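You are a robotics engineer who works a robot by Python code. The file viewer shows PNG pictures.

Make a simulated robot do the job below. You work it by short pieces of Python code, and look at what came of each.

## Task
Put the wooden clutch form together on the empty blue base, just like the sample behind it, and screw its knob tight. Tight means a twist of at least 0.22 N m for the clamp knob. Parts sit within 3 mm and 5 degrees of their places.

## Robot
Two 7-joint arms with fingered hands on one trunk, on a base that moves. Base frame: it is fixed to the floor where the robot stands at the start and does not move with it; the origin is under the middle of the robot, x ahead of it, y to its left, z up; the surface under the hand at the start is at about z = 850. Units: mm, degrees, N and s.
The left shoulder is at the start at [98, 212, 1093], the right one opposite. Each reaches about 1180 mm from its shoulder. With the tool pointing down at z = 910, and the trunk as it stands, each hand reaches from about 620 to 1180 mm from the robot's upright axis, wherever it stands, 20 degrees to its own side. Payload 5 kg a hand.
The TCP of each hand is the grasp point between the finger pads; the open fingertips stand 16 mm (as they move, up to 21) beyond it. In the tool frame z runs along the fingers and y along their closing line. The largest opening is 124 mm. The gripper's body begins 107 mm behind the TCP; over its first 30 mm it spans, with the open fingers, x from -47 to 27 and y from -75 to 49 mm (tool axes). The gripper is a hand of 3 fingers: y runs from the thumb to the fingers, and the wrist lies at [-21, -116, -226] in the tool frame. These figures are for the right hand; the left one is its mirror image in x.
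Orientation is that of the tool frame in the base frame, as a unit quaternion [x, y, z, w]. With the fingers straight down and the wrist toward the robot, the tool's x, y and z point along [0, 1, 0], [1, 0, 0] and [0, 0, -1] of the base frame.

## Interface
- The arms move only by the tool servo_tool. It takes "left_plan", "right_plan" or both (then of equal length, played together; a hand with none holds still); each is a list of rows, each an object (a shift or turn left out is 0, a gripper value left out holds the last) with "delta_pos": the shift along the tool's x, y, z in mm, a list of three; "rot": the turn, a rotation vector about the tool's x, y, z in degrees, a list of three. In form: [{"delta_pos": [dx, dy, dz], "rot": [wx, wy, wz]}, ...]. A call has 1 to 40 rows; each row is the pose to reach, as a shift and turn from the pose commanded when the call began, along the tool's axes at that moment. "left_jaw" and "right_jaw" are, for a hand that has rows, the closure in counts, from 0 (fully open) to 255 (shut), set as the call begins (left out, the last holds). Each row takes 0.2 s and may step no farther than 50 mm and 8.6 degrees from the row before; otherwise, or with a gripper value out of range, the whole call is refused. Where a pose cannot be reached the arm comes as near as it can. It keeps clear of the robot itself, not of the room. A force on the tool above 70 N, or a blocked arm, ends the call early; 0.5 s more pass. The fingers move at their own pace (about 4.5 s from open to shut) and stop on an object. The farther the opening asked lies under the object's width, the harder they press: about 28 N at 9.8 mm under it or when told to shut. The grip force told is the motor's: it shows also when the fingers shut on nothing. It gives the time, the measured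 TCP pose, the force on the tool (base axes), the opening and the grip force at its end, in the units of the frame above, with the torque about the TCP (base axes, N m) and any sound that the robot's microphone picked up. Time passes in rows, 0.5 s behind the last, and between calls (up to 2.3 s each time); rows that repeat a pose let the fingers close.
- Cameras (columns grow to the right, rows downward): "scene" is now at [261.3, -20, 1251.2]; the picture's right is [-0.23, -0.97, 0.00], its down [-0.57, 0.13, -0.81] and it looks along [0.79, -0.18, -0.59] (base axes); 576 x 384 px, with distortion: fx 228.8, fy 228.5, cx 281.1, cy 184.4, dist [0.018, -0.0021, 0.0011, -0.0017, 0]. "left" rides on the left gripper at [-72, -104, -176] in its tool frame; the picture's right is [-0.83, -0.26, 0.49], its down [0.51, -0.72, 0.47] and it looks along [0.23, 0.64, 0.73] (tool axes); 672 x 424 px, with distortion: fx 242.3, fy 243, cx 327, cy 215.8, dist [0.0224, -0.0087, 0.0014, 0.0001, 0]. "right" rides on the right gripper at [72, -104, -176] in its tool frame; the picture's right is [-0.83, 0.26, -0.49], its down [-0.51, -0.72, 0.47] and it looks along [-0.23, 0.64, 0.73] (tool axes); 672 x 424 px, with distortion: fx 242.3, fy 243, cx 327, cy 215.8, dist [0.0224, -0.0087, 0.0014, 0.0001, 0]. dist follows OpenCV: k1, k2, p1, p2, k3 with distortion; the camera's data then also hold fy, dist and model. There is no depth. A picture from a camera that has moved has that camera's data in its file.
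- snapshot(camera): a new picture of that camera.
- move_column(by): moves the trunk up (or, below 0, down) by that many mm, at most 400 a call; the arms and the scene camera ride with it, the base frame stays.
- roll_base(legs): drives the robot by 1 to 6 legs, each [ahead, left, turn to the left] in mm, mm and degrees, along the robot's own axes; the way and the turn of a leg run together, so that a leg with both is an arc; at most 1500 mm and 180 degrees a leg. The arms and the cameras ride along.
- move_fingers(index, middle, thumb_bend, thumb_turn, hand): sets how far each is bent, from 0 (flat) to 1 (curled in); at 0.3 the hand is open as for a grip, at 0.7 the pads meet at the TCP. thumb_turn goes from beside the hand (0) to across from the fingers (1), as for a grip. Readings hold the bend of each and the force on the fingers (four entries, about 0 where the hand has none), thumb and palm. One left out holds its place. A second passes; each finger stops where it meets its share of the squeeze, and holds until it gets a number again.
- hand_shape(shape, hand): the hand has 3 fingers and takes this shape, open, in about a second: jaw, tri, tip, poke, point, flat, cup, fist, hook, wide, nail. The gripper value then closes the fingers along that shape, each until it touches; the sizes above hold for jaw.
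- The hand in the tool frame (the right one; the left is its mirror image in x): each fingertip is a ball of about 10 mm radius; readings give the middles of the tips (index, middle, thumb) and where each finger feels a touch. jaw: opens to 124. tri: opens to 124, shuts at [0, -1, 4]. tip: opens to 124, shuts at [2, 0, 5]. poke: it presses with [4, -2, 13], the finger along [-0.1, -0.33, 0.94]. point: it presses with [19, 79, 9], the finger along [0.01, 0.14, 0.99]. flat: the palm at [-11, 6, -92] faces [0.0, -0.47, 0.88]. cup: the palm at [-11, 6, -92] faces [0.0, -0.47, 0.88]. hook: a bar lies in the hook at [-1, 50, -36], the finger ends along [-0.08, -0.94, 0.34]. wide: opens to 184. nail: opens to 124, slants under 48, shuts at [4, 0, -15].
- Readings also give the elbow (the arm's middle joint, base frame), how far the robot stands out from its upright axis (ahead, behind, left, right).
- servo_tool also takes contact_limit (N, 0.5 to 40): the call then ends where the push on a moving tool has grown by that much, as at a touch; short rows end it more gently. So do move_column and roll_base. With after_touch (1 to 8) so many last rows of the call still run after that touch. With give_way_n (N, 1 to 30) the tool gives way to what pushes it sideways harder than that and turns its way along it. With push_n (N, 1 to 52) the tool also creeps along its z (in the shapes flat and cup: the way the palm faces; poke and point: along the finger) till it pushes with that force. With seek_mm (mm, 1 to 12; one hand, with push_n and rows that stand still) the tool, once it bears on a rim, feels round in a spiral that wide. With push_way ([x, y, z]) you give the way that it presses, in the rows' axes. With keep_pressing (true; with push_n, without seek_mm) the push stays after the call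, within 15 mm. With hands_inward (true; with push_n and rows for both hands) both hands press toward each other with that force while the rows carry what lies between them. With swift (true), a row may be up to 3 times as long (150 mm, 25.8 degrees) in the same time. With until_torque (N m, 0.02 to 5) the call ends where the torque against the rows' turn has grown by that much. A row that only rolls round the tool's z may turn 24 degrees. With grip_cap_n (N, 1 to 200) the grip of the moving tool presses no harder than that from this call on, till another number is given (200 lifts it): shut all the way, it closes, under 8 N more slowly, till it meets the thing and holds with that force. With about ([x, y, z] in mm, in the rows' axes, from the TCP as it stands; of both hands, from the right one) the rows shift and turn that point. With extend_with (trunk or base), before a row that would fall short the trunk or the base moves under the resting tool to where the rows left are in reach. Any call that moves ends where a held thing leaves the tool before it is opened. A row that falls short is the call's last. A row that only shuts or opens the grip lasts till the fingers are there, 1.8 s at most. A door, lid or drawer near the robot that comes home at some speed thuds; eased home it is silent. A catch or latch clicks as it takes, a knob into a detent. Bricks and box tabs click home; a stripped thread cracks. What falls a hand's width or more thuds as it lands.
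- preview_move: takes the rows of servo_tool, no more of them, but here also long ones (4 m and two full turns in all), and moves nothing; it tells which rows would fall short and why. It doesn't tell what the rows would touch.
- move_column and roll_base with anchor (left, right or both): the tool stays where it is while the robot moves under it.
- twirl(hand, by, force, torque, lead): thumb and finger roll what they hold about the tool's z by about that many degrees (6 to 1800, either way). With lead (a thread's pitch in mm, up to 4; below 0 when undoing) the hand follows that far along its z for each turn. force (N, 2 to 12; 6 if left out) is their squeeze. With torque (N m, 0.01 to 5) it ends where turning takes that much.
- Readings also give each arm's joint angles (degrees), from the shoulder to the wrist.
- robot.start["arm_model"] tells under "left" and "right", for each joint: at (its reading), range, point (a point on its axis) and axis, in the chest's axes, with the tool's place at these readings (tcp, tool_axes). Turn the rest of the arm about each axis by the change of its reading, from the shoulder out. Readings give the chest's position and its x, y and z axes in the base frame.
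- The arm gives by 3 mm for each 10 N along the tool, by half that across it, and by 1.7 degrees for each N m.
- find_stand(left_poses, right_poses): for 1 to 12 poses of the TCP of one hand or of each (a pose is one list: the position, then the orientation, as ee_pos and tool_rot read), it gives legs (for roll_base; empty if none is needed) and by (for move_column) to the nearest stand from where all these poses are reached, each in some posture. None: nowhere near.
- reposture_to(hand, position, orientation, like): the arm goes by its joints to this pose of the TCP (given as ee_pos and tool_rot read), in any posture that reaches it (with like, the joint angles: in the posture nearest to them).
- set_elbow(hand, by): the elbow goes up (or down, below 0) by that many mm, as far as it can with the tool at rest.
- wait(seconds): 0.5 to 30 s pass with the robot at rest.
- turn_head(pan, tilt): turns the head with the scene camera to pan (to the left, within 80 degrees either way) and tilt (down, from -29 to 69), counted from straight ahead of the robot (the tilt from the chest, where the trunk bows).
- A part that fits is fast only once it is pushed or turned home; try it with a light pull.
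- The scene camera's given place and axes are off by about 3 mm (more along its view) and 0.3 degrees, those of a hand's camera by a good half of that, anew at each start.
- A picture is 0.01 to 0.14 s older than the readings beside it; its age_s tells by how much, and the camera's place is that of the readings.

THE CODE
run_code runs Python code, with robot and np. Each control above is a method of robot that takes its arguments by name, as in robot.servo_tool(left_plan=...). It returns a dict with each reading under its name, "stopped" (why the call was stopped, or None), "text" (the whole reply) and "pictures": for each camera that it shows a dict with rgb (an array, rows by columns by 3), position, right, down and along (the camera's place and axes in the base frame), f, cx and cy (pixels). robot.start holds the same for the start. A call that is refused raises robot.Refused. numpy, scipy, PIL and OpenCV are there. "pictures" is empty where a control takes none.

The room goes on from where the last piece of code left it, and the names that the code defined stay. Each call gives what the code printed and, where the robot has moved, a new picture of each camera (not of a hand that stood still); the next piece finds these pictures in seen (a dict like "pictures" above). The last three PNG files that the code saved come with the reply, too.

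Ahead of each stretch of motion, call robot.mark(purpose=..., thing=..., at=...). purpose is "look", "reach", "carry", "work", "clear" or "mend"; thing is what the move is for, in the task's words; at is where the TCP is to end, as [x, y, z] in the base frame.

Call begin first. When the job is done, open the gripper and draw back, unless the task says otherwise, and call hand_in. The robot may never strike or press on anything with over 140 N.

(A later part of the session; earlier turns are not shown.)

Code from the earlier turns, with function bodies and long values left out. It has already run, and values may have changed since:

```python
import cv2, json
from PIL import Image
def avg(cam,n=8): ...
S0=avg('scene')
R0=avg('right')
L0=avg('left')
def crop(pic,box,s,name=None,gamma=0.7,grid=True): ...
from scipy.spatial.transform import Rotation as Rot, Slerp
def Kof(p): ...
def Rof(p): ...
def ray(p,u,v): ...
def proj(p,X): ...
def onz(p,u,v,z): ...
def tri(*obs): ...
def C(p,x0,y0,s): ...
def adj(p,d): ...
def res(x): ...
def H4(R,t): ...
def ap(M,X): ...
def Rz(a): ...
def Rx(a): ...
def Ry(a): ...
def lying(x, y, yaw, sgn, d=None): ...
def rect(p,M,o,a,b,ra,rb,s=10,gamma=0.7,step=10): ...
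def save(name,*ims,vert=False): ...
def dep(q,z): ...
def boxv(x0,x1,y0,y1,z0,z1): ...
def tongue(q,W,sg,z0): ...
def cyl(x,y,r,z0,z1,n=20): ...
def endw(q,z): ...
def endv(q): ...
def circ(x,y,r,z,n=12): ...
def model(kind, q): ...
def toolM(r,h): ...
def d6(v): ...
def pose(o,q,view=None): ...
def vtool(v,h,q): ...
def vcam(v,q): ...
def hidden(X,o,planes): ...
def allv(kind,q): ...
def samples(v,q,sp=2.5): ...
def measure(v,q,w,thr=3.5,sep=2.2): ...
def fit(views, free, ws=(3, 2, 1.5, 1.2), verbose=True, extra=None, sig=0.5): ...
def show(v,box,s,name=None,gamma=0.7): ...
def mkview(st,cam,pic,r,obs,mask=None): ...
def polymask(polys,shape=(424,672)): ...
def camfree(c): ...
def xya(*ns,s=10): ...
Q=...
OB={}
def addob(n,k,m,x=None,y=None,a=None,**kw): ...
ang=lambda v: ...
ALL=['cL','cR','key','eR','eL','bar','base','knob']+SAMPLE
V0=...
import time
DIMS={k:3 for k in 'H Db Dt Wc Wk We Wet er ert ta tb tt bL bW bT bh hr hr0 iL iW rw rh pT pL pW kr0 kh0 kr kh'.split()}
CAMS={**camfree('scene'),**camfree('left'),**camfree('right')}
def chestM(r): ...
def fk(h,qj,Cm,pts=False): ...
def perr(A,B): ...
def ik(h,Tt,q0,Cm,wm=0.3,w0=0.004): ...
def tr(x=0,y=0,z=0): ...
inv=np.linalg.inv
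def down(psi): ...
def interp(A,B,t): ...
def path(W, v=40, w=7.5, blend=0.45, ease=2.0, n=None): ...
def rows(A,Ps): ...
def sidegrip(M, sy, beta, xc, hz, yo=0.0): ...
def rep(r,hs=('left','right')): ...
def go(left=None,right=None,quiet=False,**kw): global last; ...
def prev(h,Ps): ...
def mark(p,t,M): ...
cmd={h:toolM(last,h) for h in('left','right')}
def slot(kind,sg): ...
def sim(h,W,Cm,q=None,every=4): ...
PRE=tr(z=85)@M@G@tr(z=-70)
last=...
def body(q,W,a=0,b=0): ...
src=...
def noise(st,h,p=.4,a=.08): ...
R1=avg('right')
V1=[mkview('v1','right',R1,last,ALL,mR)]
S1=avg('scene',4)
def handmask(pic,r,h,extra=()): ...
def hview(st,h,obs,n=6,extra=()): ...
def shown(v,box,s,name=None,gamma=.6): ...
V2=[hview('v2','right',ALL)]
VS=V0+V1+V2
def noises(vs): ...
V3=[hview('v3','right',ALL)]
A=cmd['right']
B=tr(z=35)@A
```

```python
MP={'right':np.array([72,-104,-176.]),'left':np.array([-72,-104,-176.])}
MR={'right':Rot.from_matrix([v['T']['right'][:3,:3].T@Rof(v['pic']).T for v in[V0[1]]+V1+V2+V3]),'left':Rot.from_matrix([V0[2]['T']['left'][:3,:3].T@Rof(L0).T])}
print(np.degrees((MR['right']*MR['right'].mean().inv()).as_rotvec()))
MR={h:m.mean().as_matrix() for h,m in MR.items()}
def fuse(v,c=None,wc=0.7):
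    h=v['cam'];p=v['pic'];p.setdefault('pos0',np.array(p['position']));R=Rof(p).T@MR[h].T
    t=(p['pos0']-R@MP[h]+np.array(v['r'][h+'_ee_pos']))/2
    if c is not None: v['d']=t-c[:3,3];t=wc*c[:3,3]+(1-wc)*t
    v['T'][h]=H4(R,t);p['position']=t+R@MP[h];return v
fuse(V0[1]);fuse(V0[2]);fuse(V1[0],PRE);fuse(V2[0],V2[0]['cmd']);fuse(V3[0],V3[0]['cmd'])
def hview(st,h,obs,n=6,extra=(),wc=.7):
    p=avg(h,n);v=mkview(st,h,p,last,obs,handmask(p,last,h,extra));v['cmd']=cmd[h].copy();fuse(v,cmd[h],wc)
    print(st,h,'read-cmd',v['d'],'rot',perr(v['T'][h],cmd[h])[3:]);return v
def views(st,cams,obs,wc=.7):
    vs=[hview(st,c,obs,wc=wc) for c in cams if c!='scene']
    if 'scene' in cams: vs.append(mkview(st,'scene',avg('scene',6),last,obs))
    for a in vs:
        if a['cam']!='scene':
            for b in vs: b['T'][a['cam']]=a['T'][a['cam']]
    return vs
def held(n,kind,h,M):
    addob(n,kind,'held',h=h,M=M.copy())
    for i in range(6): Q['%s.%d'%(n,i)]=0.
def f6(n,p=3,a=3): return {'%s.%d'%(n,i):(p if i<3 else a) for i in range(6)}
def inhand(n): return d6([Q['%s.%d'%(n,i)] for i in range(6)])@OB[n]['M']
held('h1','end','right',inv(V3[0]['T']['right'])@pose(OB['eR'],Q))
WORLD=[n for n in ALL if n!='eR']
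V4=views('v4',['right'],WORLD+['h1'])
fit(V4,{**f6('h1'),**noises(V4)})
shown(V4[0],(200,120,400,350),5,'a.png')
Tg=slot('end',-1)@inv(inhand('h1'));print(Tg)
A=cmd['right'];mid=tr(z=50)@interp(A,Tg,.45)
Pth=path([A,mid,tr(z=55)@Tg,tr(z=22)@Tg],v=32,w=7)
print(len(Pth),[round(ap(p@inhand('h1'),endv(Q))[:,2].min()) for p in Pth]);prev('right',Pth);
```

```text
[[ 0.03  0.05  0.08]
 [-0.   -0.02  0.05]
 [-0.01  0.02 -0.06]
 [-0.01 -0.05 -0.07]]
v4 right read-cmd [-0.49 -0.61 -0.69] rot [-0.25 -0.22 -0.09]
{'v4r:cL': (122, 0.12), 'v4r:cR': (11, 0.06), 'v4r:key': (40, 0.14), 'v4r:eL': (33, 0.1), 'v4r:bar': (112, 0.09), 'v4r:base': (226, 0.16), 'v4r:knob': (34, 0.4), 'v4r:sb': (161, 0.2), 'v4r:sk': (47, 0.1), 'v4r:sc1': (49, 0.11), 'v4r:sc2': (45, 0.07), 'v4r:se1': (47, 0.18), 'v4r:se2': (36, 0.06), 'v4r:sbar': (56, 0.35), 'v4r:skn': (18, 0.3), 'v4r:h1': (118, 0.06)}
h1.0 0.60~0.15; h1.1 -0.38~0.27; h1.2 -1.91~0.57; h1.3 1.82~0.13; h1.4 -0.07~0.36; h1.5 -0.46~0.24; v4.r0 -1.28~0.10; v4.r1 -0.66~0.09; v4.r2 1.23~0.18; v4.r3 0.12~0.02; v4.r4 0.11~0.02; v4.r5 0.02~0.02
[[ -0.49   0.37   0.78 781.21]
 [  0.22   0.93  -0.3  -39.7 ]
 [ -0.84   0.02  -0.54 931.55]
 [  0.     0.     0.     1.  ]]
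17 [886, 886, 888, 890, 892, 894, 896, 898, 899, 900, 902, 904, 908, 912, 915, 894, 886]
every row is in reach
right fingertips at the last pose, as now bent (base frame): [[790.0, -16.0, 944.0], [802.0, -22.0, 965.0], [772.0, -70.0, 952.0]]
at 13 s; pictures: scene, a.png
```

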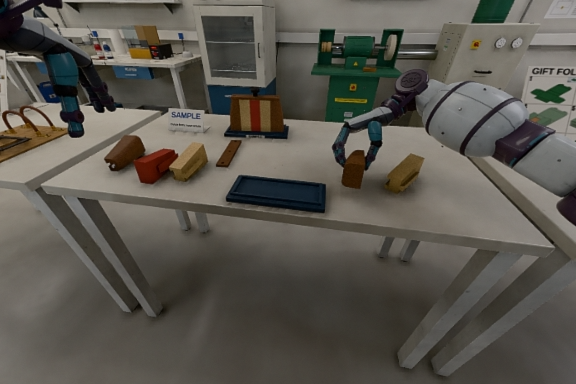

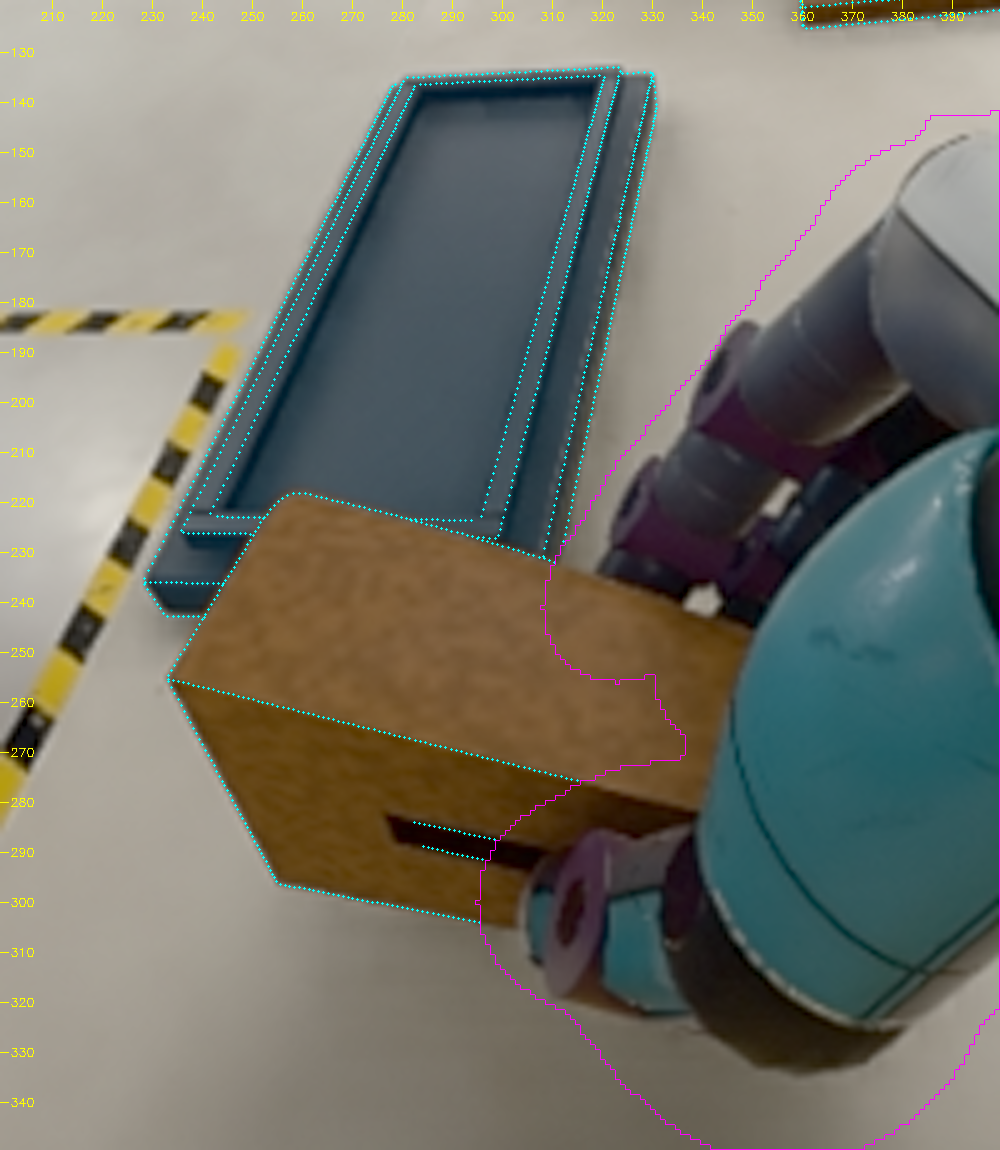

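```python
mark('carry','end block of the clutch form',Tg)
r=go(right=Pth)
V5=views('v5',['right','left','scene'],WORLD+['h1'])
```

```text
t 17.4 stopped None {}
right [781.9, -39.7, 953.5] err [ 0.69 -0.   -0.05  0.13  0.01  0.18] F [0.1, -0.1, -1.4] M [-0.03, 0.01, 0.01] w 33.2 g 28.3 
  ff [17.9, 9.9, 0.0, 0.0, 28.5, 0.1] tips [[9.1, 25.5, 5.1], [-15.3, 24.0, 5.1], [1.2, -31.1, 3.3]] 
  q [114.7, 42.7, -77.7, 124.8, 27.1, -67.6, 0.9] elb [468.4, -509.8, 1029.5]
   {'right_touch': [[10.0, 18.8, 4.5], [-15.3, 16.4, 5.4], [0.5, -25.0, 1.9]], "right joints allow a turn about the tool's z of": [180.0, -230.0]}
v5 right read-cmd [ 0.54 -0.45 -0.22] rot [ 0.11 -0.08  0.06]
v5 left read-cmd [0.39 0.47 0.44] rot [-0.    0.01 -0.  ]
at 17 s; pictures: scene, right
```

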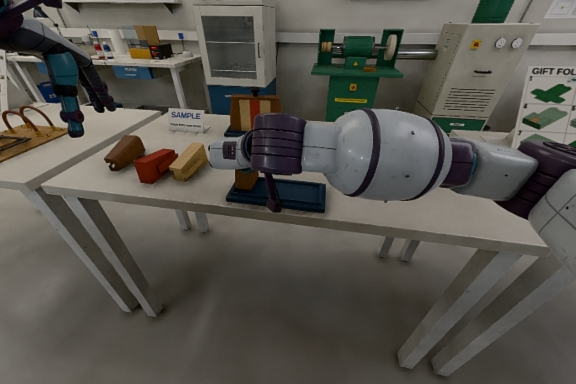

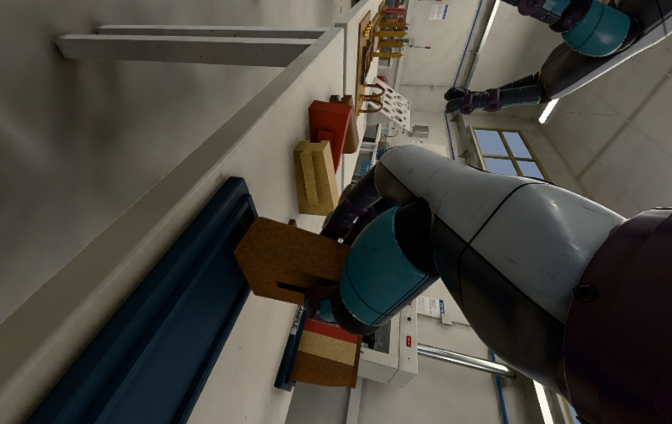

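```python
V5=V5[:2]
V5[1]['obs']=[n for n in V5[1]['obs']]
VS=V0+V1+V2+V3+V5
fit(V5,{**f6('h1'),**noises(V5)},verbose=False)
t=time.time()
fit(VS,{**DIMS,**CAMS,'zt':(850,3),**xya('cL','cR','key','eR','eL','bar','base','sb'),'knob.x':5,'knob.y':5,**noises(VS),**f6('h1')},ws=(2,1.3));print(time.time()-t)
shown(V5[0],(60,90,400,424),4,'a.png',.5);shown(V5[1],(500,100,672,330),6,'b.png',.5)
def rel(n,v,Mt):
    E=inv(Mt)@pose(OB[n],Q,v);return np.r_[E[:3,3],np.degrees(Rot.from_matrix(E[:3,:3]).as_rotvec())]
print(rel('h1',V5[0],slot('end',-1)))
```

```text
<string>:102: RuntimeWarning: invalid value encountered in cast
{'v0s:cL': (55, 0.11), 'v0s:cR': (53, 0.08), 'v0s:key': (43, 0.17), 'v0s:eR': (45, 0.16), 'v0s:eL': (37, 0.09), 'v0s:bar': (15, 0.14), 'v0s:base': (112, 0.21), 'v0s:knob': (6, 0.41), 'v0s:sb': (89, 0.25), 'v0s:sk': (23, 0.06), 'v0s:sc1': (24, 0.05), 'v0s:sc2': (22, 0.07), 'v0s:se1': (19, 0.08), 'v0s:se2': (17, 0.07), 'v0s:sbar': (39, 0.16), 'v0s:skn': (2, 0.48), 'v0r:cL': (112, 0.2), 'v0r:cR': (66, 0.15), 'v0r:key': (16, 0.28), 'v0r:eR': (102, 0.22), 'v0r:bar': (76, 0.11), 'v0r:base': (413, 0.19), 'v0r:knob': (16, 0.3), 'v0r:sb': (74, 0.23), 'v0r:sk': (28, 0.07), 'v0r:sc1': (30, 0.09), 'v0r:sc2': (26, 0.07), 'v0r:se1': (29, 0.12), 'v0r:se2': (22, 0.08), 'v0r:sbar': (39, 0.13), 'v0r:skn': (25, 0.16), 'v0l:cL': (73, 0.16), 'v0l:key': (139, 0.61), 'v0l:eL': (33, 0.34), 'v0l:bar': (83, 0.1), 'v0l:base': (181, 0.13), 'v0l:sb': (105, 0.28), 'v0l:sk': (39, 0.15), 'v0l:sc1': (31, 0.13), 'v0l:sc2': (35, 0.14), 'v0l:se1': (21, 0.14), 'v0l:se2': (30, 0.11), 'v0l:sbar': (33, 0.19), 'v1r:cL': (106, 0.13), 'v1r:cR': (18, 0.1), 'v1r:key': (43, 0.08), 'v1r:eR': (88, 0.28), 'v1r:eL': (33, 0.15), 'v1r:bar': (19, 0.08), 'v1r:base': (276, 0.19), 'v1r:knob': (21, 0.14), 'v1r:sb':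 (17, 0.21), 'v1r:sk': (33, 0.08), 'v1r:sc1': (29, 0.08), 'v1r:sc2': (34, 0.07), 'v1r:se1': (25, 0.1), 'v1r:se2': (31, 0.07), 'v1r:sbar': (51, 0.09), 'v1r:skn': (35, 0.17), 'v2r:cL': (110, 0.1), 'v2r:cR': (29, 0.08), 'v2r:key': (34, 0.09), 'v2r:eR': (161, 0.37), 'v2r:eL': (30, 0.1), 'v2r:bar': (113, 0.07), 'v2r:base': (281, 0.2), 'v2r:knob': (11, 0.15), 'v2r:sb': (172, 0.26), 'v2r:sk': (47, 0.09), 'v2r:sc1': (51, 0.08), 'v2r:sc2': (42, 0.08), 'v2r:se1': (49, 0.15), 'v2r:se2': (33, 0.07), 'v2r:sbar': (13, 0.88), 'v3r:cL': (110, 0.1), 'v3r:cR': (23, 0.11), 'v3r:key': (35, 0.1), 'v3r:eR': (112, 0.48), 'v3r:eL': (30, 0.13), 'v3r:bar': (113, 0.07), 'v3r:base': (287, 0.18), 'v3r:knob': (5, 0.33), 'v3r:sb': (170, 0.29), 'v3r:sk': (46, 0.1), 'v3r:sc1': (50, 0.07), 'v3r:sc2': (41, 0.07), 'v3r:se1': (49, 0.15), 'v3r:se2': (31, 0.06), 'v3r:sbar': (10, 1.16), 'v5r:cL': (160, 0.12), 'v5r:key': (39, 0.15), 'v5r:eL': (38, 0.19), 'v5r:bar': (1, 0.22), 'v5r:base': (285, 0.21), 'v5r:sb': (98, 0.28), 'v5r:sk': (8, 0.09), 'v5r:sc1': (33, 0.1), 'v5r:se1': (43, 0.13), 'v5r:sbar': (22, 0.11), 'v5r:h1': (108, 0.12), 'v5l:cL': (73, 0.13), 'v5l:key': (140, 0.64), 'v5l:eL': (21, 0.31), 'v5l:bar': (83, 0.12), 'v5l:base': (127, 0.13), 'v5l:sb': (106, 0.31), 'v5l:sk': (39, 0.15), 'v5l:sc1': (31, 0.16), 'v5l:sc2': (35, 0.13), 'v5l:se1': (21, 0.14), 'v5l:se2': (30, 0.13), 'v5l:sbar': (32, 0.17), 'v5l:h1': (24, 0.25)}
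H 125.53~0.23; Db 69.85~0.16; Dt 47.95~0.14; Wc 40.05~0.14; Wk 39.77~0.23; We 48.56~0.30; Wet 32.74~0.50; er 14.59~0.64; ert 15.83~0.78; ta 5.46~0.21; tb 9.01~0.09; tt 9.68~0.16; bL 187.53~0.46; bW 39.69~0.16; bT 9.57~0.09; bh 81.71~0.40; hr 4.41~0.29; hr0 3.77~3.00; iL 225.77~0.39; iW 76.13~0.18; rw 5.99~0.08; rh 9.19~0.09; pT 14.53~0.08; pL 257.78~0.41; pW 108.02~0.19; kr0 7.61~0.52; kh0 17.65~0.40; kr 17.38~0.14; kh 27.45~0.27; ep 2.04~0.08; gap 0.07~0.08; wk 0.09~0.19; wc 0.09~0.22; ga 5.52~0.16; scene.0 -2.41~1.13; scene.1 1.21~0.88; scene.2 3.76~1.17; scene.3 -0.23~0.10; scene.4 -0.17~0.11; scene.5 -0.15~0.10; left.0 0.70~0.91; left.1 0.01~0.69; left.2 -2.06~0.76; left.3 -0.18~0.08; left.4 0.16~0.08; left.5 0.10~0.08; right.0 -1.07~0.52; right.1 0.39~0.55; right.2 -1.17~0.66; right.3 0.07~0.05; right.4 0.04~0.05; right.5 0.20~0.06; zt 849.72~0.46; cL.x 986.25~0.68; cL.y 91.15~0.78; cL.a 150.27~0.15; cR.x 754.72~0.80; cR.y -542.81~0.81; cR.a 118.29~0.27; key.x 891.00~0.68; key.y 243.45~0.89; key.a -25.68~0.19; eR.x 687.71~0.52; eR.y -324.90~0.59; eR.a -31.41~0.16; eL.x 1102.72~0.97; eL.y 337.03~1.20; eL.a 165.82~0.39; bar.x 1020.29~0.71; bar.y -1.10~0.74; bar.a -18.49~0.11; base.x 749.88~0.47; base.y -118.59~0.54; base.a -113.22~0.07; sb.x 1182.39~0.87; sb.y -125.04~0.81; sb.a -107.72~0.08; knob.x 853.08~0.62; knob.y -418.63~0.70; v0.s0 -0.22~0.58; v0.s1 0.11~0.58; v0.s2 0.09~0.59; v0.s3 -0.04~0.09; v0.s4 -0.03~0.09; v0.s5 -0.02~0.09; v0.r0 0.31~0.50; v0.r1 0.13~0.44; v0.r2 -0.93~0.44; v0.r3 0.04~0.05; v0.r4 0.06~0.05; v0.r5 -0.06~0.05; v0.l0 -0.23~0.44; v0.l1 -0.22~0.44; v0.l2 0.09~0.45; v0.l3 0.05~0.07; v0.l4 0.00~0.07; v0.l5 0.01~0.07; v1.r0 0.31~0.35; v1.r1 0.41~0.31; v1.r2 0.34~0.41; v1.r3 -0.11~0.06; v1.r4 0.03~0.05; v1.r5 -0.01~0.05; v2.r0 -0.36~0.34; v2.r1 -0.73~0.30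; v2.r2 0.05~0.34; v2.r3 0.07~0.05; v2.r4 -0.07~0.05; v2.r5 0.05~0.04; v3.r0 -0.12~0.34; v3.r1 -0.10~0.30; v3.r2 0.10~0.35; v3.r3 0.05~0.05; v3.r4 -0.04~0.05; v3.r5 0.07~0.04; v5.r0 0.07~0.54; v5.r1 0.07~0.45; v5.r2 0.54~0.50; v5.r3 -0.11~0.08; v5.r4 0.05~0.05; v5.r5 -0.00~0.05; v5.l0 0.07~0.44; v5.l1 0.06~0.44; v5.l2 -0.15~0.45; v5.l3 0.03~0.07; v5.l4 0.01~0.07; v5.l5 0.01~0.07; h1.0 2.36~0.42; h1.1 -1.21~0.65; h1.2 -0.43~0.58; h1.3 1.68~0.17; h1.4 -0.67~0.27; h1.5 1.78~0.29
21.81400752067566
[ 2.53 -2.32 18.1  -0.55 -2.16 -0.87]
at 17 s; pictures: a.png, b.png
```

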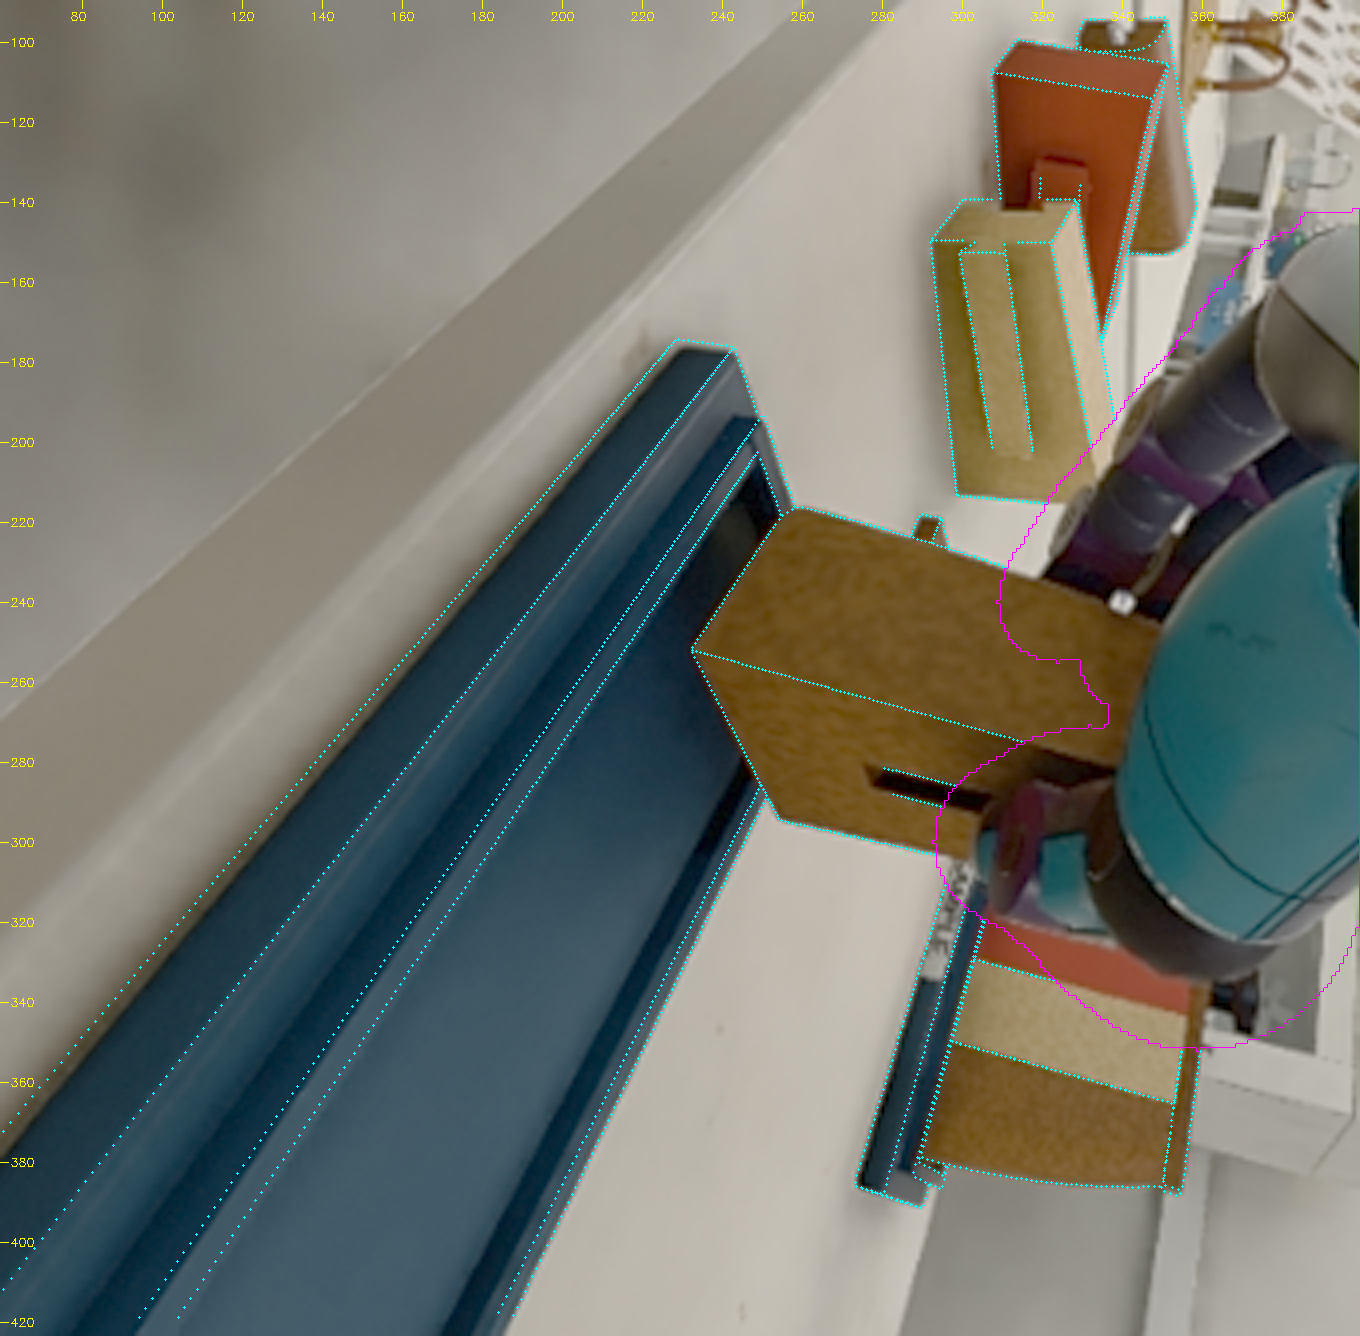

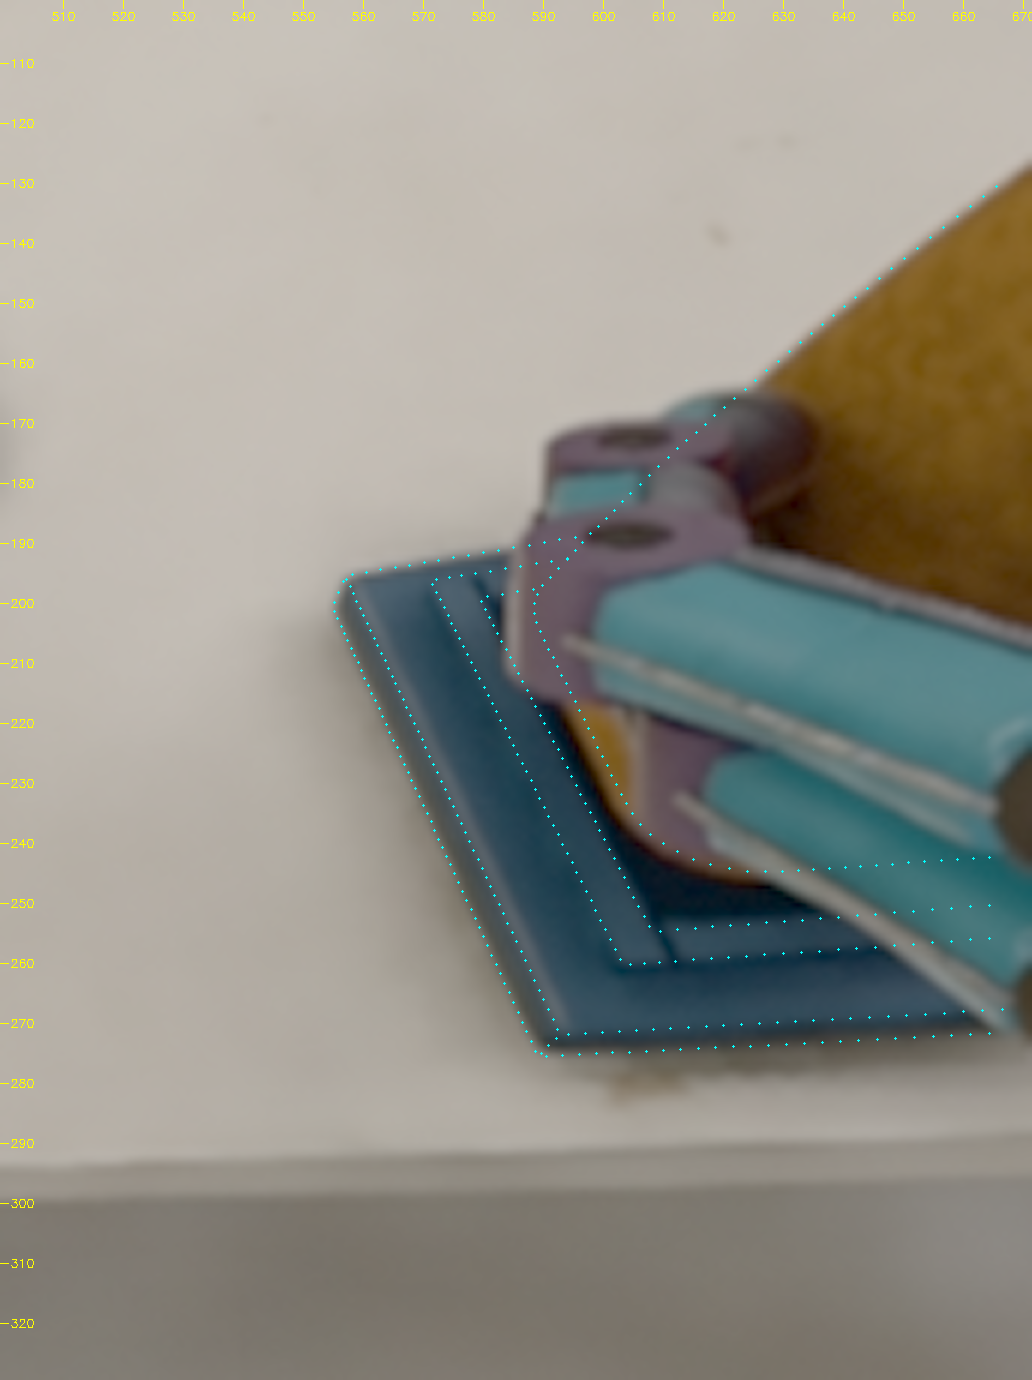

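```python
def enh(pic,box,s,lo=0,hi=90,name=None):
    q=dict(pic);q['rgb']=np.clip((np.asarray(pic['rgb'],float)-lo)/(hi-lo),0,1)*255;return crop(q,box,s,name,gamma=.7)
enh(V5[0]['pic'],(130,165,290,330),8,0,70,'a.png');enh(R0,(75,92,165,135),16,0,90,'b.png');enh(L0,(550,170,672,280),11,0,70,'c.png');
```

```text
at 17 s; pictures: a.png, b.png, c.png
```

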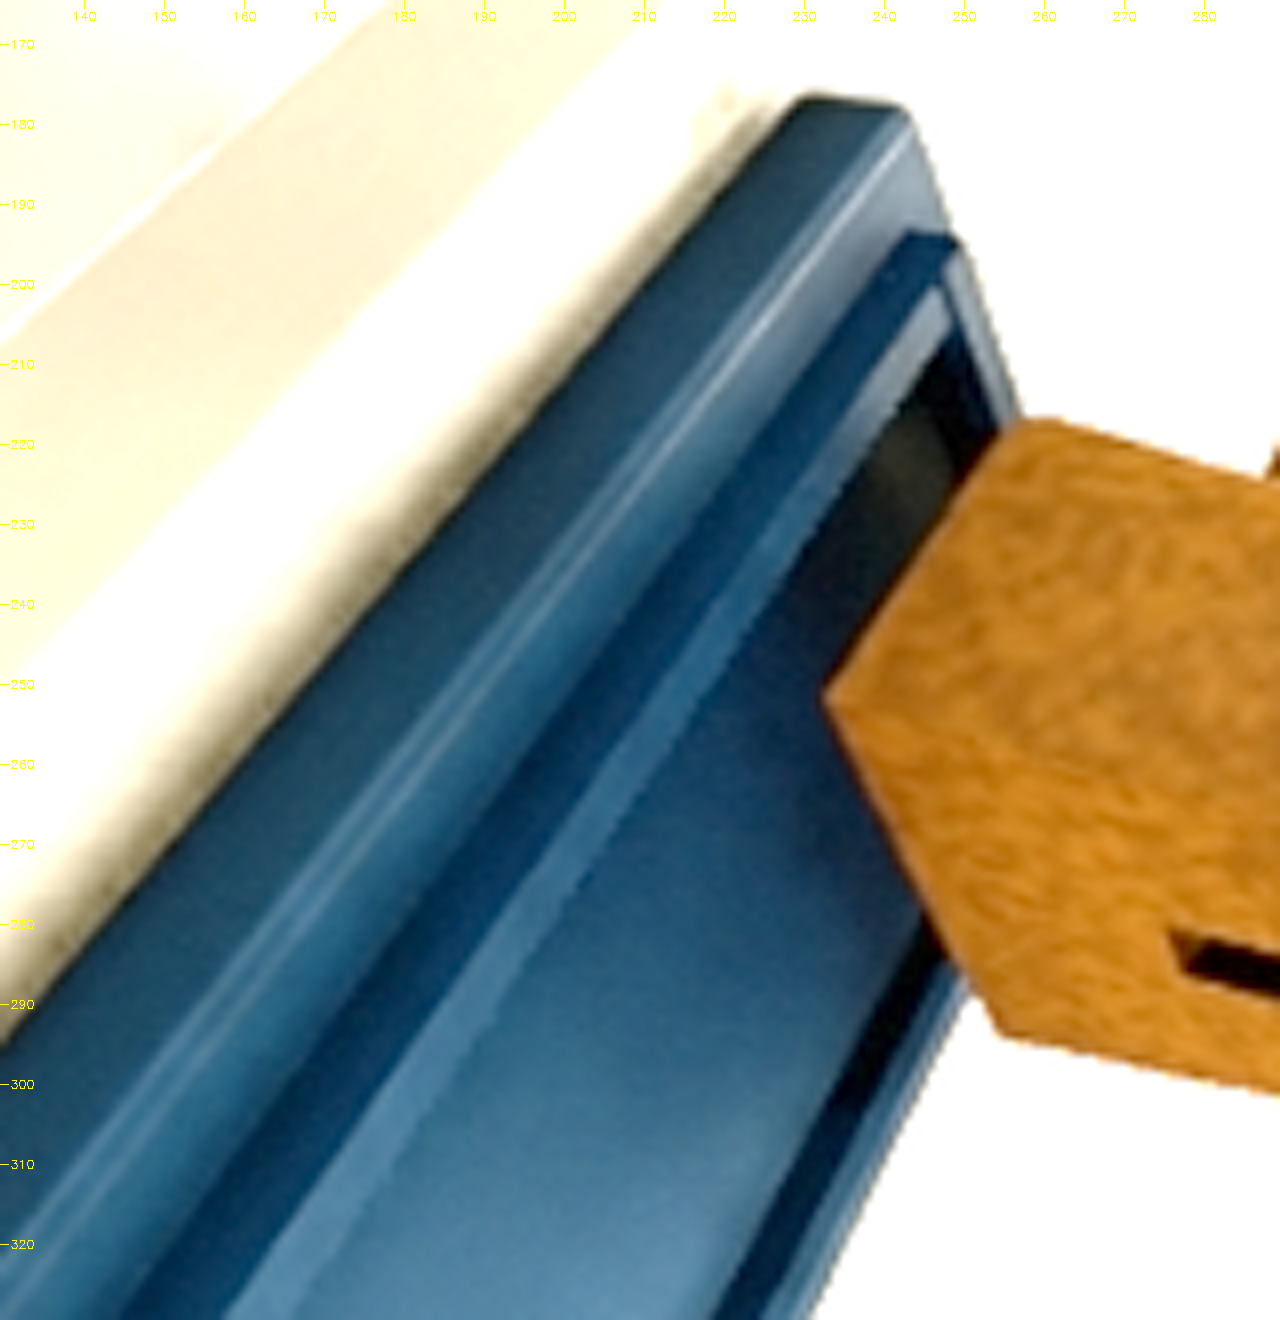

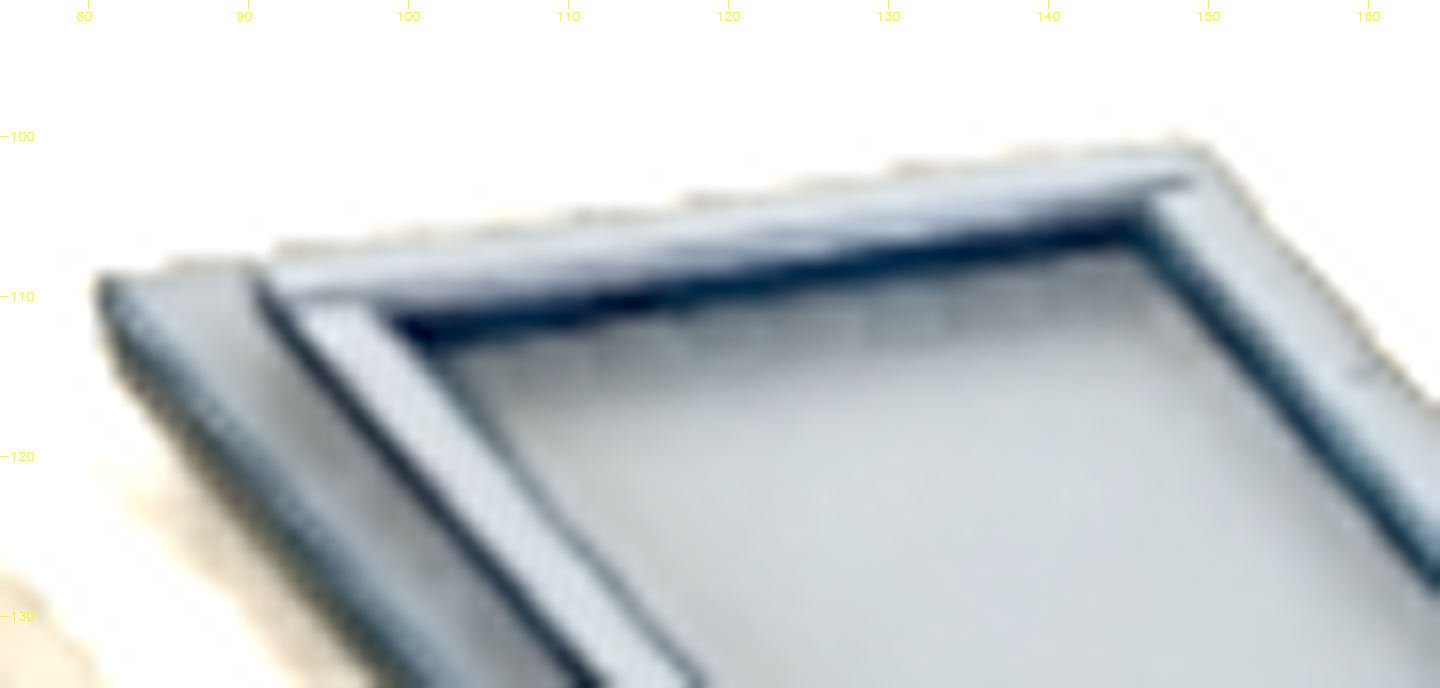

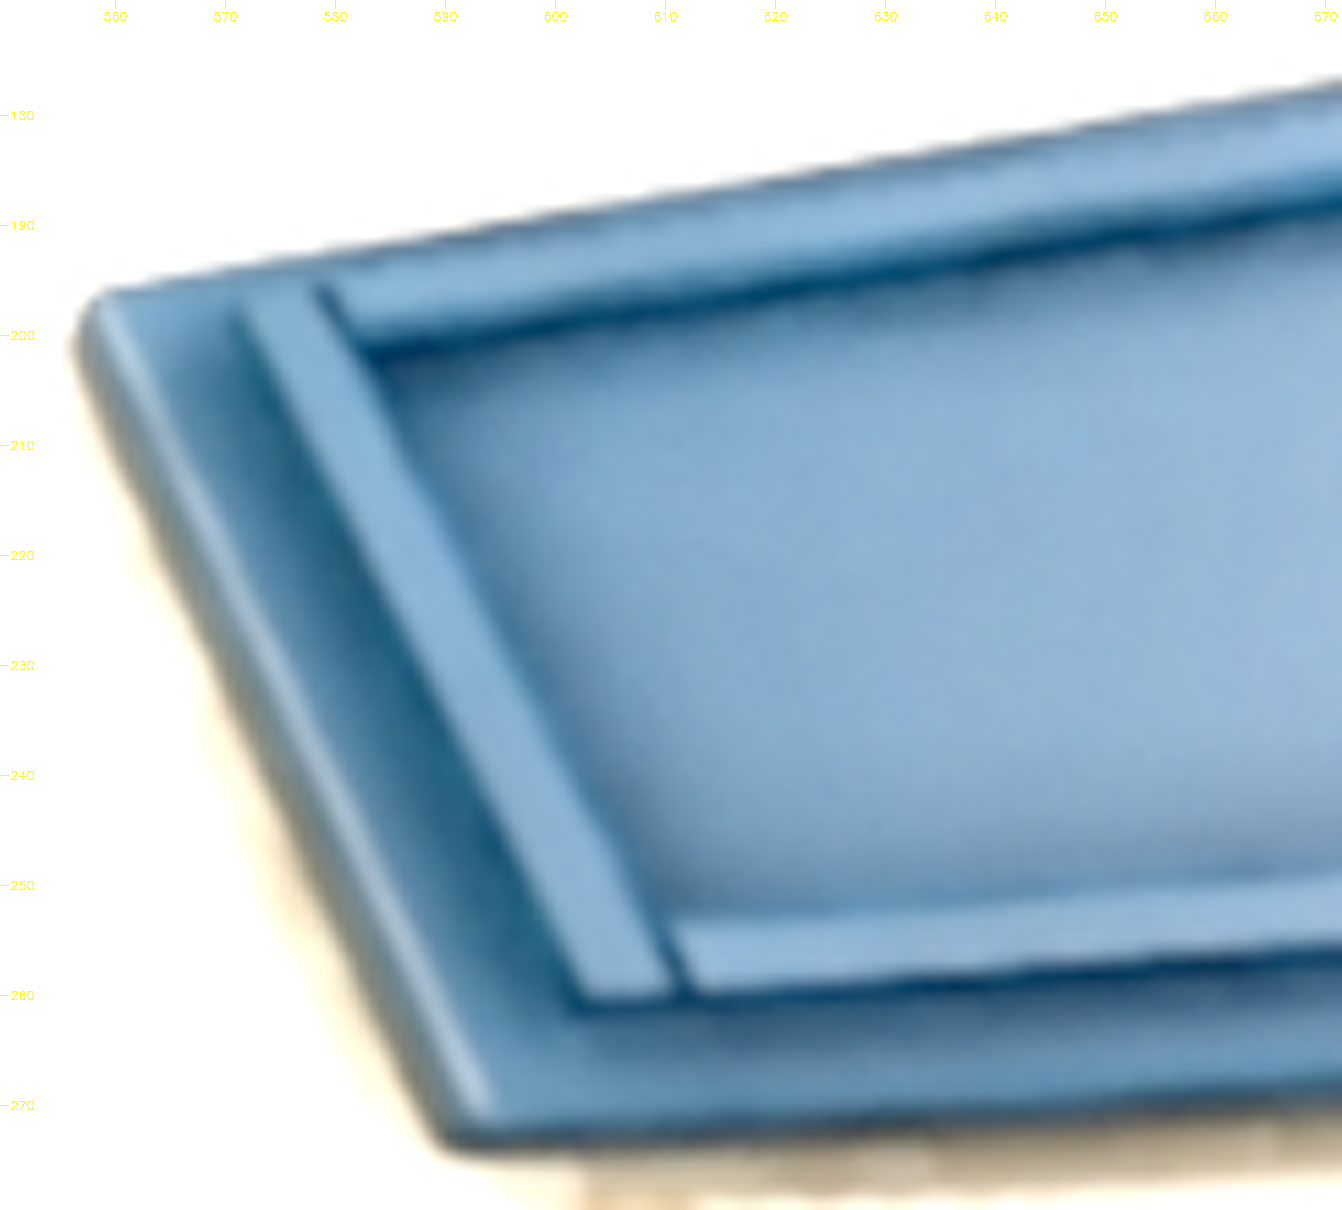

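```python
old=src[src.index("    if kind=='base':"):src.index("    if kind=='knob':")]
new='''    if kind=='base':
        a,b,w,t,h,c=q['iL']/2,q['iW']/2,q['rw'],q['pT'],q['pT']+q['rh'],q['cw'];r=q['pr_']
        pl=np.array([[sx*(q['pL']/2-r+r*d[0]),sy*(q['pW']/2-r+r*d[1]),t/2+sz*(t/2-r+r*d[2])] for sx in(-1,1) for sy in(-1,1) for sz in(-1,1) for d in OCT])
        pf=[(0,t),(0,h-q['cv']),(c,h),(w,h),(w,t)]
        return [pl]+[np.array([[x,s*(b+u),z] for x in(-a,a) for u,z in pf]) for s in(-1,1)]+[np.array([[s*(a+u),y,z] for y in(-b-w,b+w) for u,z in pf]) for s in(-1,1)],[],lambda X:((abs(abs(X[:,0])-a-1)<1.9)&(abs(X[:,1])>b-1))|(X[:,2]<3)
'''
src=src.replace(old,new).replace("def model(kind,q):","OCT=np.array([np.roll([np.cos(a),np.sin(a),0],k) for a in np.radians([0,30,60]) for k in range(3)]+[[.57735]*3])\ndef model(kind,q):")
src=src.replace("img=np.asarray(v['pic']['rgb'],float)","img=np.asarray(v['pic']['rgb'],float)@(np.array([[.299,.587,.114],[-.169,-.331,.5],[.5,-.419,-.081]])*np.array([[1.73],[.8],[.8]])).T")
src=src.replace("u=proj(cam,X);hh,ww","u=np.clip(np.nan_to_num(proj(cam,X)),-1e4,1e4);hh,ww")
exec(src)
Q.update(iL=222.,iW=72.5,rw=8.,cw=1.5,cv=3.,pr_=2.5,pT=16.,rh=7.5,ga=4.6,ta=4.5,wk=0,wc=0)
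DIMS.update(cw=1,pr_=1);DIMS.pop('wk');DIMS.pop('wc')
V5[1]['mask']|=polymask([[(582,168),(640,160),(640,190),(672,200),(672,275),(625,248),(605,240),(605,218),(582,216)]])
for v in V3: v['skip']=['eR']
FREEW=lambda:{**DIMS,**CAMS,'zt':(850,3),**xya('cL','cR','key','eR','eL','bar','base','sb'),'knob.x':5,'knob.y':5}
fit(VS,{**FREEW(),**noises(VS),**f6('h1')},ws=(2.5,1.5,1.2))
shown(V5[0],(60,90,400,424),4,'a.png',.5);shown(V0[2],(340,130,672,290),5,'b.png',.5);shown(V2[0],(200,100,420,330),6,'c.png',.5)
print(rel('h1',V5[0],slot('end',-1)))
```

```text
{'v0s:cL': (57, 0.1), 'v0s:cR': (52, 0.08), 'v0s:key': (49, 0.12), 'v0s:eR': (43, 0.17), 'v0s:eL': (39, 0.11), 'v0s:bar': (15, 0.09), 'v0s:base': (104, 0.12), 'v0s:knob': (6, 0.26), 'v0s:sb': (18, 0.17), 'v0s:sk': (24, 0.06), 'v0s:sc1': (25, 0.08), 'v0s:sc2': (24, 0.07), 'v0s:se1': (20, 0.13), 'v0s:se2': (18, 0.05), 'v0s:sbar': (39, 0.16), 'v0s:skn': (2, 0.48), 'v0r:cL': (97, 0.12), 'v0r:cR': (67, 0.19), 'v0r:key': (14, 0.21), 'v0r:eR': (101, 0.19), 'v0r:bar': (76, 0.08), 'v0r:base': (325, 0.22), 'v0r:knob': (16, 0.2), 'v0r:sb': (15, 0.11), 'v0r:sk': (28, 0.06), 'v0r:sc1': (28, 0.08), 'v0r:sc2': (28, 0.05), 'v0r:se1': (27, 0.12), 'v0r:se2': (23, 0.07), 'v0r:sbar': (39, 0.08), 'v0r:skn': (25, 0.12), 'v0l:cL': (72, 0.13), 'v0l:key': (127, 0.42), 'v0l:eL': (25, 0.41), 'v0l:bar': (76, 0.11), 'v0l:base': (150, 0.19), 'v0l:sb': (45, 0.13), 'v0l:sk': (38, 0.12), 'v0l:sc1': (32, 0.14), 'v0l:sc2': (35, 0.13), 'v0l:se1': (22, 0.14), 'v0l:se2': (32, 0.12), 'v0l:sbar': (30, 0.17), 'v1r:cL': (107, 0.15), 'v1r:cR': (17, 0.18), 'v1r:key': (42, 0.07), 'v1r:eR': (84, 0.23), 'v1r:eL': (35, 0.15), 'v1r:bar': (18, 0.09), 'v1r:base': (222, 0.15), 'v1r:knob': (21, 0.16), 'v1r:sb': (13, 0.15), 'v1r:sk': (33, 0.07), 'v1r:sc1': (29, 0.07), 'v1r:sc2':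 (34, 0.07), 'v1r:se1': (25, 0.1), 'v1r:se2': (32, 0.07), 'v1r:sbar': (51, 0.07), 'v1r:skn': (34, 0.13), 'v2r:cL': (109, 0.09), 'v2r:cR': (28, 0.08), 'v2r:key': (34, 0.09), 'v2r:eR': (154, 0.28), 'v2r:eL': (32, 0.1), 'v2r:bar': (113, 0.07), 'v2r:base': (253, 0.11), 'v2r:knob': (11, 0.15), 'v2r:sb': (119, 0.15), 'v2r:sk': (47, 0.08), 'v2r:sc1': (51, 0.07), 'v2r:sc2': (42, 0.06), 'v2r:se1': (48, 0.08), 'v2r:se2': (33, 0.07), 'v2r:sbar': (12, 0.34), 'v3r:cL': (110, 0.1), 'v3r:cR': (23, 0.12), 'v3r:key': (35, 0.11), 'v3r:eL': (33, 0.12), 'v3r:bar': (112, 0.07), 'v3r:base': (264, 0.13), 'v3r:knob': (5, 0.08), 'v3r:sb': (130, 0.19), 'v3r:sk': (46, 0.11), 'v3r:sc1': (51, 0.06), 'v3r:sc2': (41, 0.08), 'v3r:se1': (49, 0.1), 'v3r:se2': (31, 0.06), 'v3r:sbar': (10, 0.54), 'v5r:cL': (140, 0.11), 'v5r:key': (39, 0.19), 'v5r:eL': (37, 0.14), 'v5r:bar': (1, 0.13), 'v5r:base': (402, 0.1), 'v5r:sb': (66, 0.28), 'v5r:sk': (8, 0.07), 'v5r:sc1': (33, 0.08), 'v5r:se1': (44, 0.13), 'v5r:sbar': (22, 0.17), 'v5r:h1': (102, 0.1), 'v5l:cL': (72, 0.09), 'v5l:key': (126, 0.4), 'v5l:eL': (15, 0.31), 'v5l:bar': (78, 0.12), 'v5l:base': (58, 0.18), 'v5l:sb': (50, 0.18), 'v5l:sk': (39, 0.12), 'v5l:sc1': (32, 0.13), 'v5l:sc2': (35, 0.13), 'v5l:se1': (22, 0.13), 'v5l:se2': (32, 0.12), 'v5l:sbar': (31, 0.2), 'v5l:h1': (15, 0.14)}
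H 124.90~0.22; Db 70.01~0.16; Dt 48.09~0.14; Wc 40.12~0.11; Wk 39.57~0.13; We 49.09~0.26; Wet 32.93~0.51; er 15.43~0.59; ert 16.40~0.79; ta 6.02~0.42; tb 9.01~0.10; tt 9.21~0.17; bL 187.10~0.44; bW 39.72~0.17; bT 9.71~0.10; bh 81.39~0.39; hr 4.37~0.29; hr0 3.77~3.00; iL 222.59~0.40; iW 72.82~0.17; rw 7.39~0.08; rh 7.91~0.07; pT 15.68~0.10; pL 258.86~0.55; pW 109.56~0.41; kr0 7.76~0.52; kh0 17.49~0.39; kr 17.44~0.14; kh 27.25~0.27; ep 1.92~0.07; gap 0.06~0.06; ga 5.47~0.16; cw 1.43~0.08; pr_ 2.80~0.38; scene.0 -2.87~1.10; scene.1 1.46~0.94; scene.2 4.71~1.16; scene.3 -0.15~0.11; scene.4 -0.18~0.11; scene.5 -0.16~0.10; left.0 0.44~0.92; left.1 -0.13~0.69; left.2 -1.96~0.78; left.3 -0.13~0.08; left.4 0.13~0.08; left.5 0.09~0.08; right.0 -0.85~0.52; right.1 -0.40~0.55; right.2 -0.69~0.66; right.3 0.07~0.05; right.4 0.04~0.05; right.5 0.16~0.06; zt 850.06~0.46; cL.x 986.37~0.68; cL.y 91.57~0.78; cL.a 150.28~0.14; cR.x 755.44~0.80; cR.y -541.36~0.81; cR.a 118.50~0.27; key.x 891.44~0.68; key.y 243.76~0.90; key.a -25.78~0.20; eR.x 688.58~0.52; eR.y -324.74~0.59; eR.a -31.00~0.17; eL.x 1102.63~0.97; eL.y 337.24~1.21; eL.a 165.68~0.39; bar.x 1020.67~0.71; bar.y -0.80~0.74; bar.a -18.48~0.10; base.x 750.62~0.47; base.y -118.27~0.55; base.a -113.22~0.07; sb.x 1182.31~0.87; sb.y -124.59~0.80; sb.a -107.72~0.08; knob.x 853.65~0.61; knob.y -417.83~0.70; v0.s0 -0.26~0.58; v0.s1 0.13~0.58; v0.s2 0.11~0.59; v0.s3 -0.02~0.09; v0.s4 -0.03~0.09; v0.s5 -0.03~0.09; v0.r0 0.21~0.50; v0.r1 0.64~0.44; v0.r2 -0.62~0.43; v0.r3 0.00~0.06; v0.r4 0.10~0.06; v0.r5 -0.10~0.05; v0.l0 -0.20~0.44; v0.l1 -0.07~0.44; v0.l2 0.18~0.46; v0.l3 0.04~0.07; v0.l4 -0.01~0.07; v0.l5 0.01~0.07; v1.r0 0.59~0.35; v1.r1 0.33~0.31; v1.r2 0.01~0.40; v1.r3 -0.09~0.06; v1.r4 0.03~0.05; v1.r5 -0.00~0.05; v2.r0 -0.40~0.34; v2.r1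 -0.65~0.30; v2.r2 0.18~0.34; v2.r3 0.06~0.05; v2.r4 -0.04~0.05; v2.r5 0.05~0.04; v3.r0 -0.21~0.34; v3.r1 -0.14~0.30; v3.r2 0.45~0.35; v3.r3 0.01~0.05; v3.r4 -0.03~0.05; v3.r5 0.06~0.05; v5.r0 0.02~0.54; v5.r1 -0.15~0.44; v5.r2 0.02~0.50; v5.r3 -0.03~0.07; v5.r4 -0.04~0.05; v5.r5 0.04~0.05; v5.l0 0.07~0.44; v5.l1 -0.04~0.44; v5.l2 -0.28~0.46; v5.l3 0.02~0.07; v5.l4 0.02~0.07; v5.l5 0.01~0.07; h1.0 2.36~0.41; h1.1 0.08~0.65; h1.2 0.40~0.57; h1.3 1.80~0.16; h1.4 -0.50~0.30; h1.5 1.91~0.28
[ 3.08 -1.81 16.49 -0.46 -2.19 -1.13]
at 17 s; pictures: a.png, b.png, c.png
```

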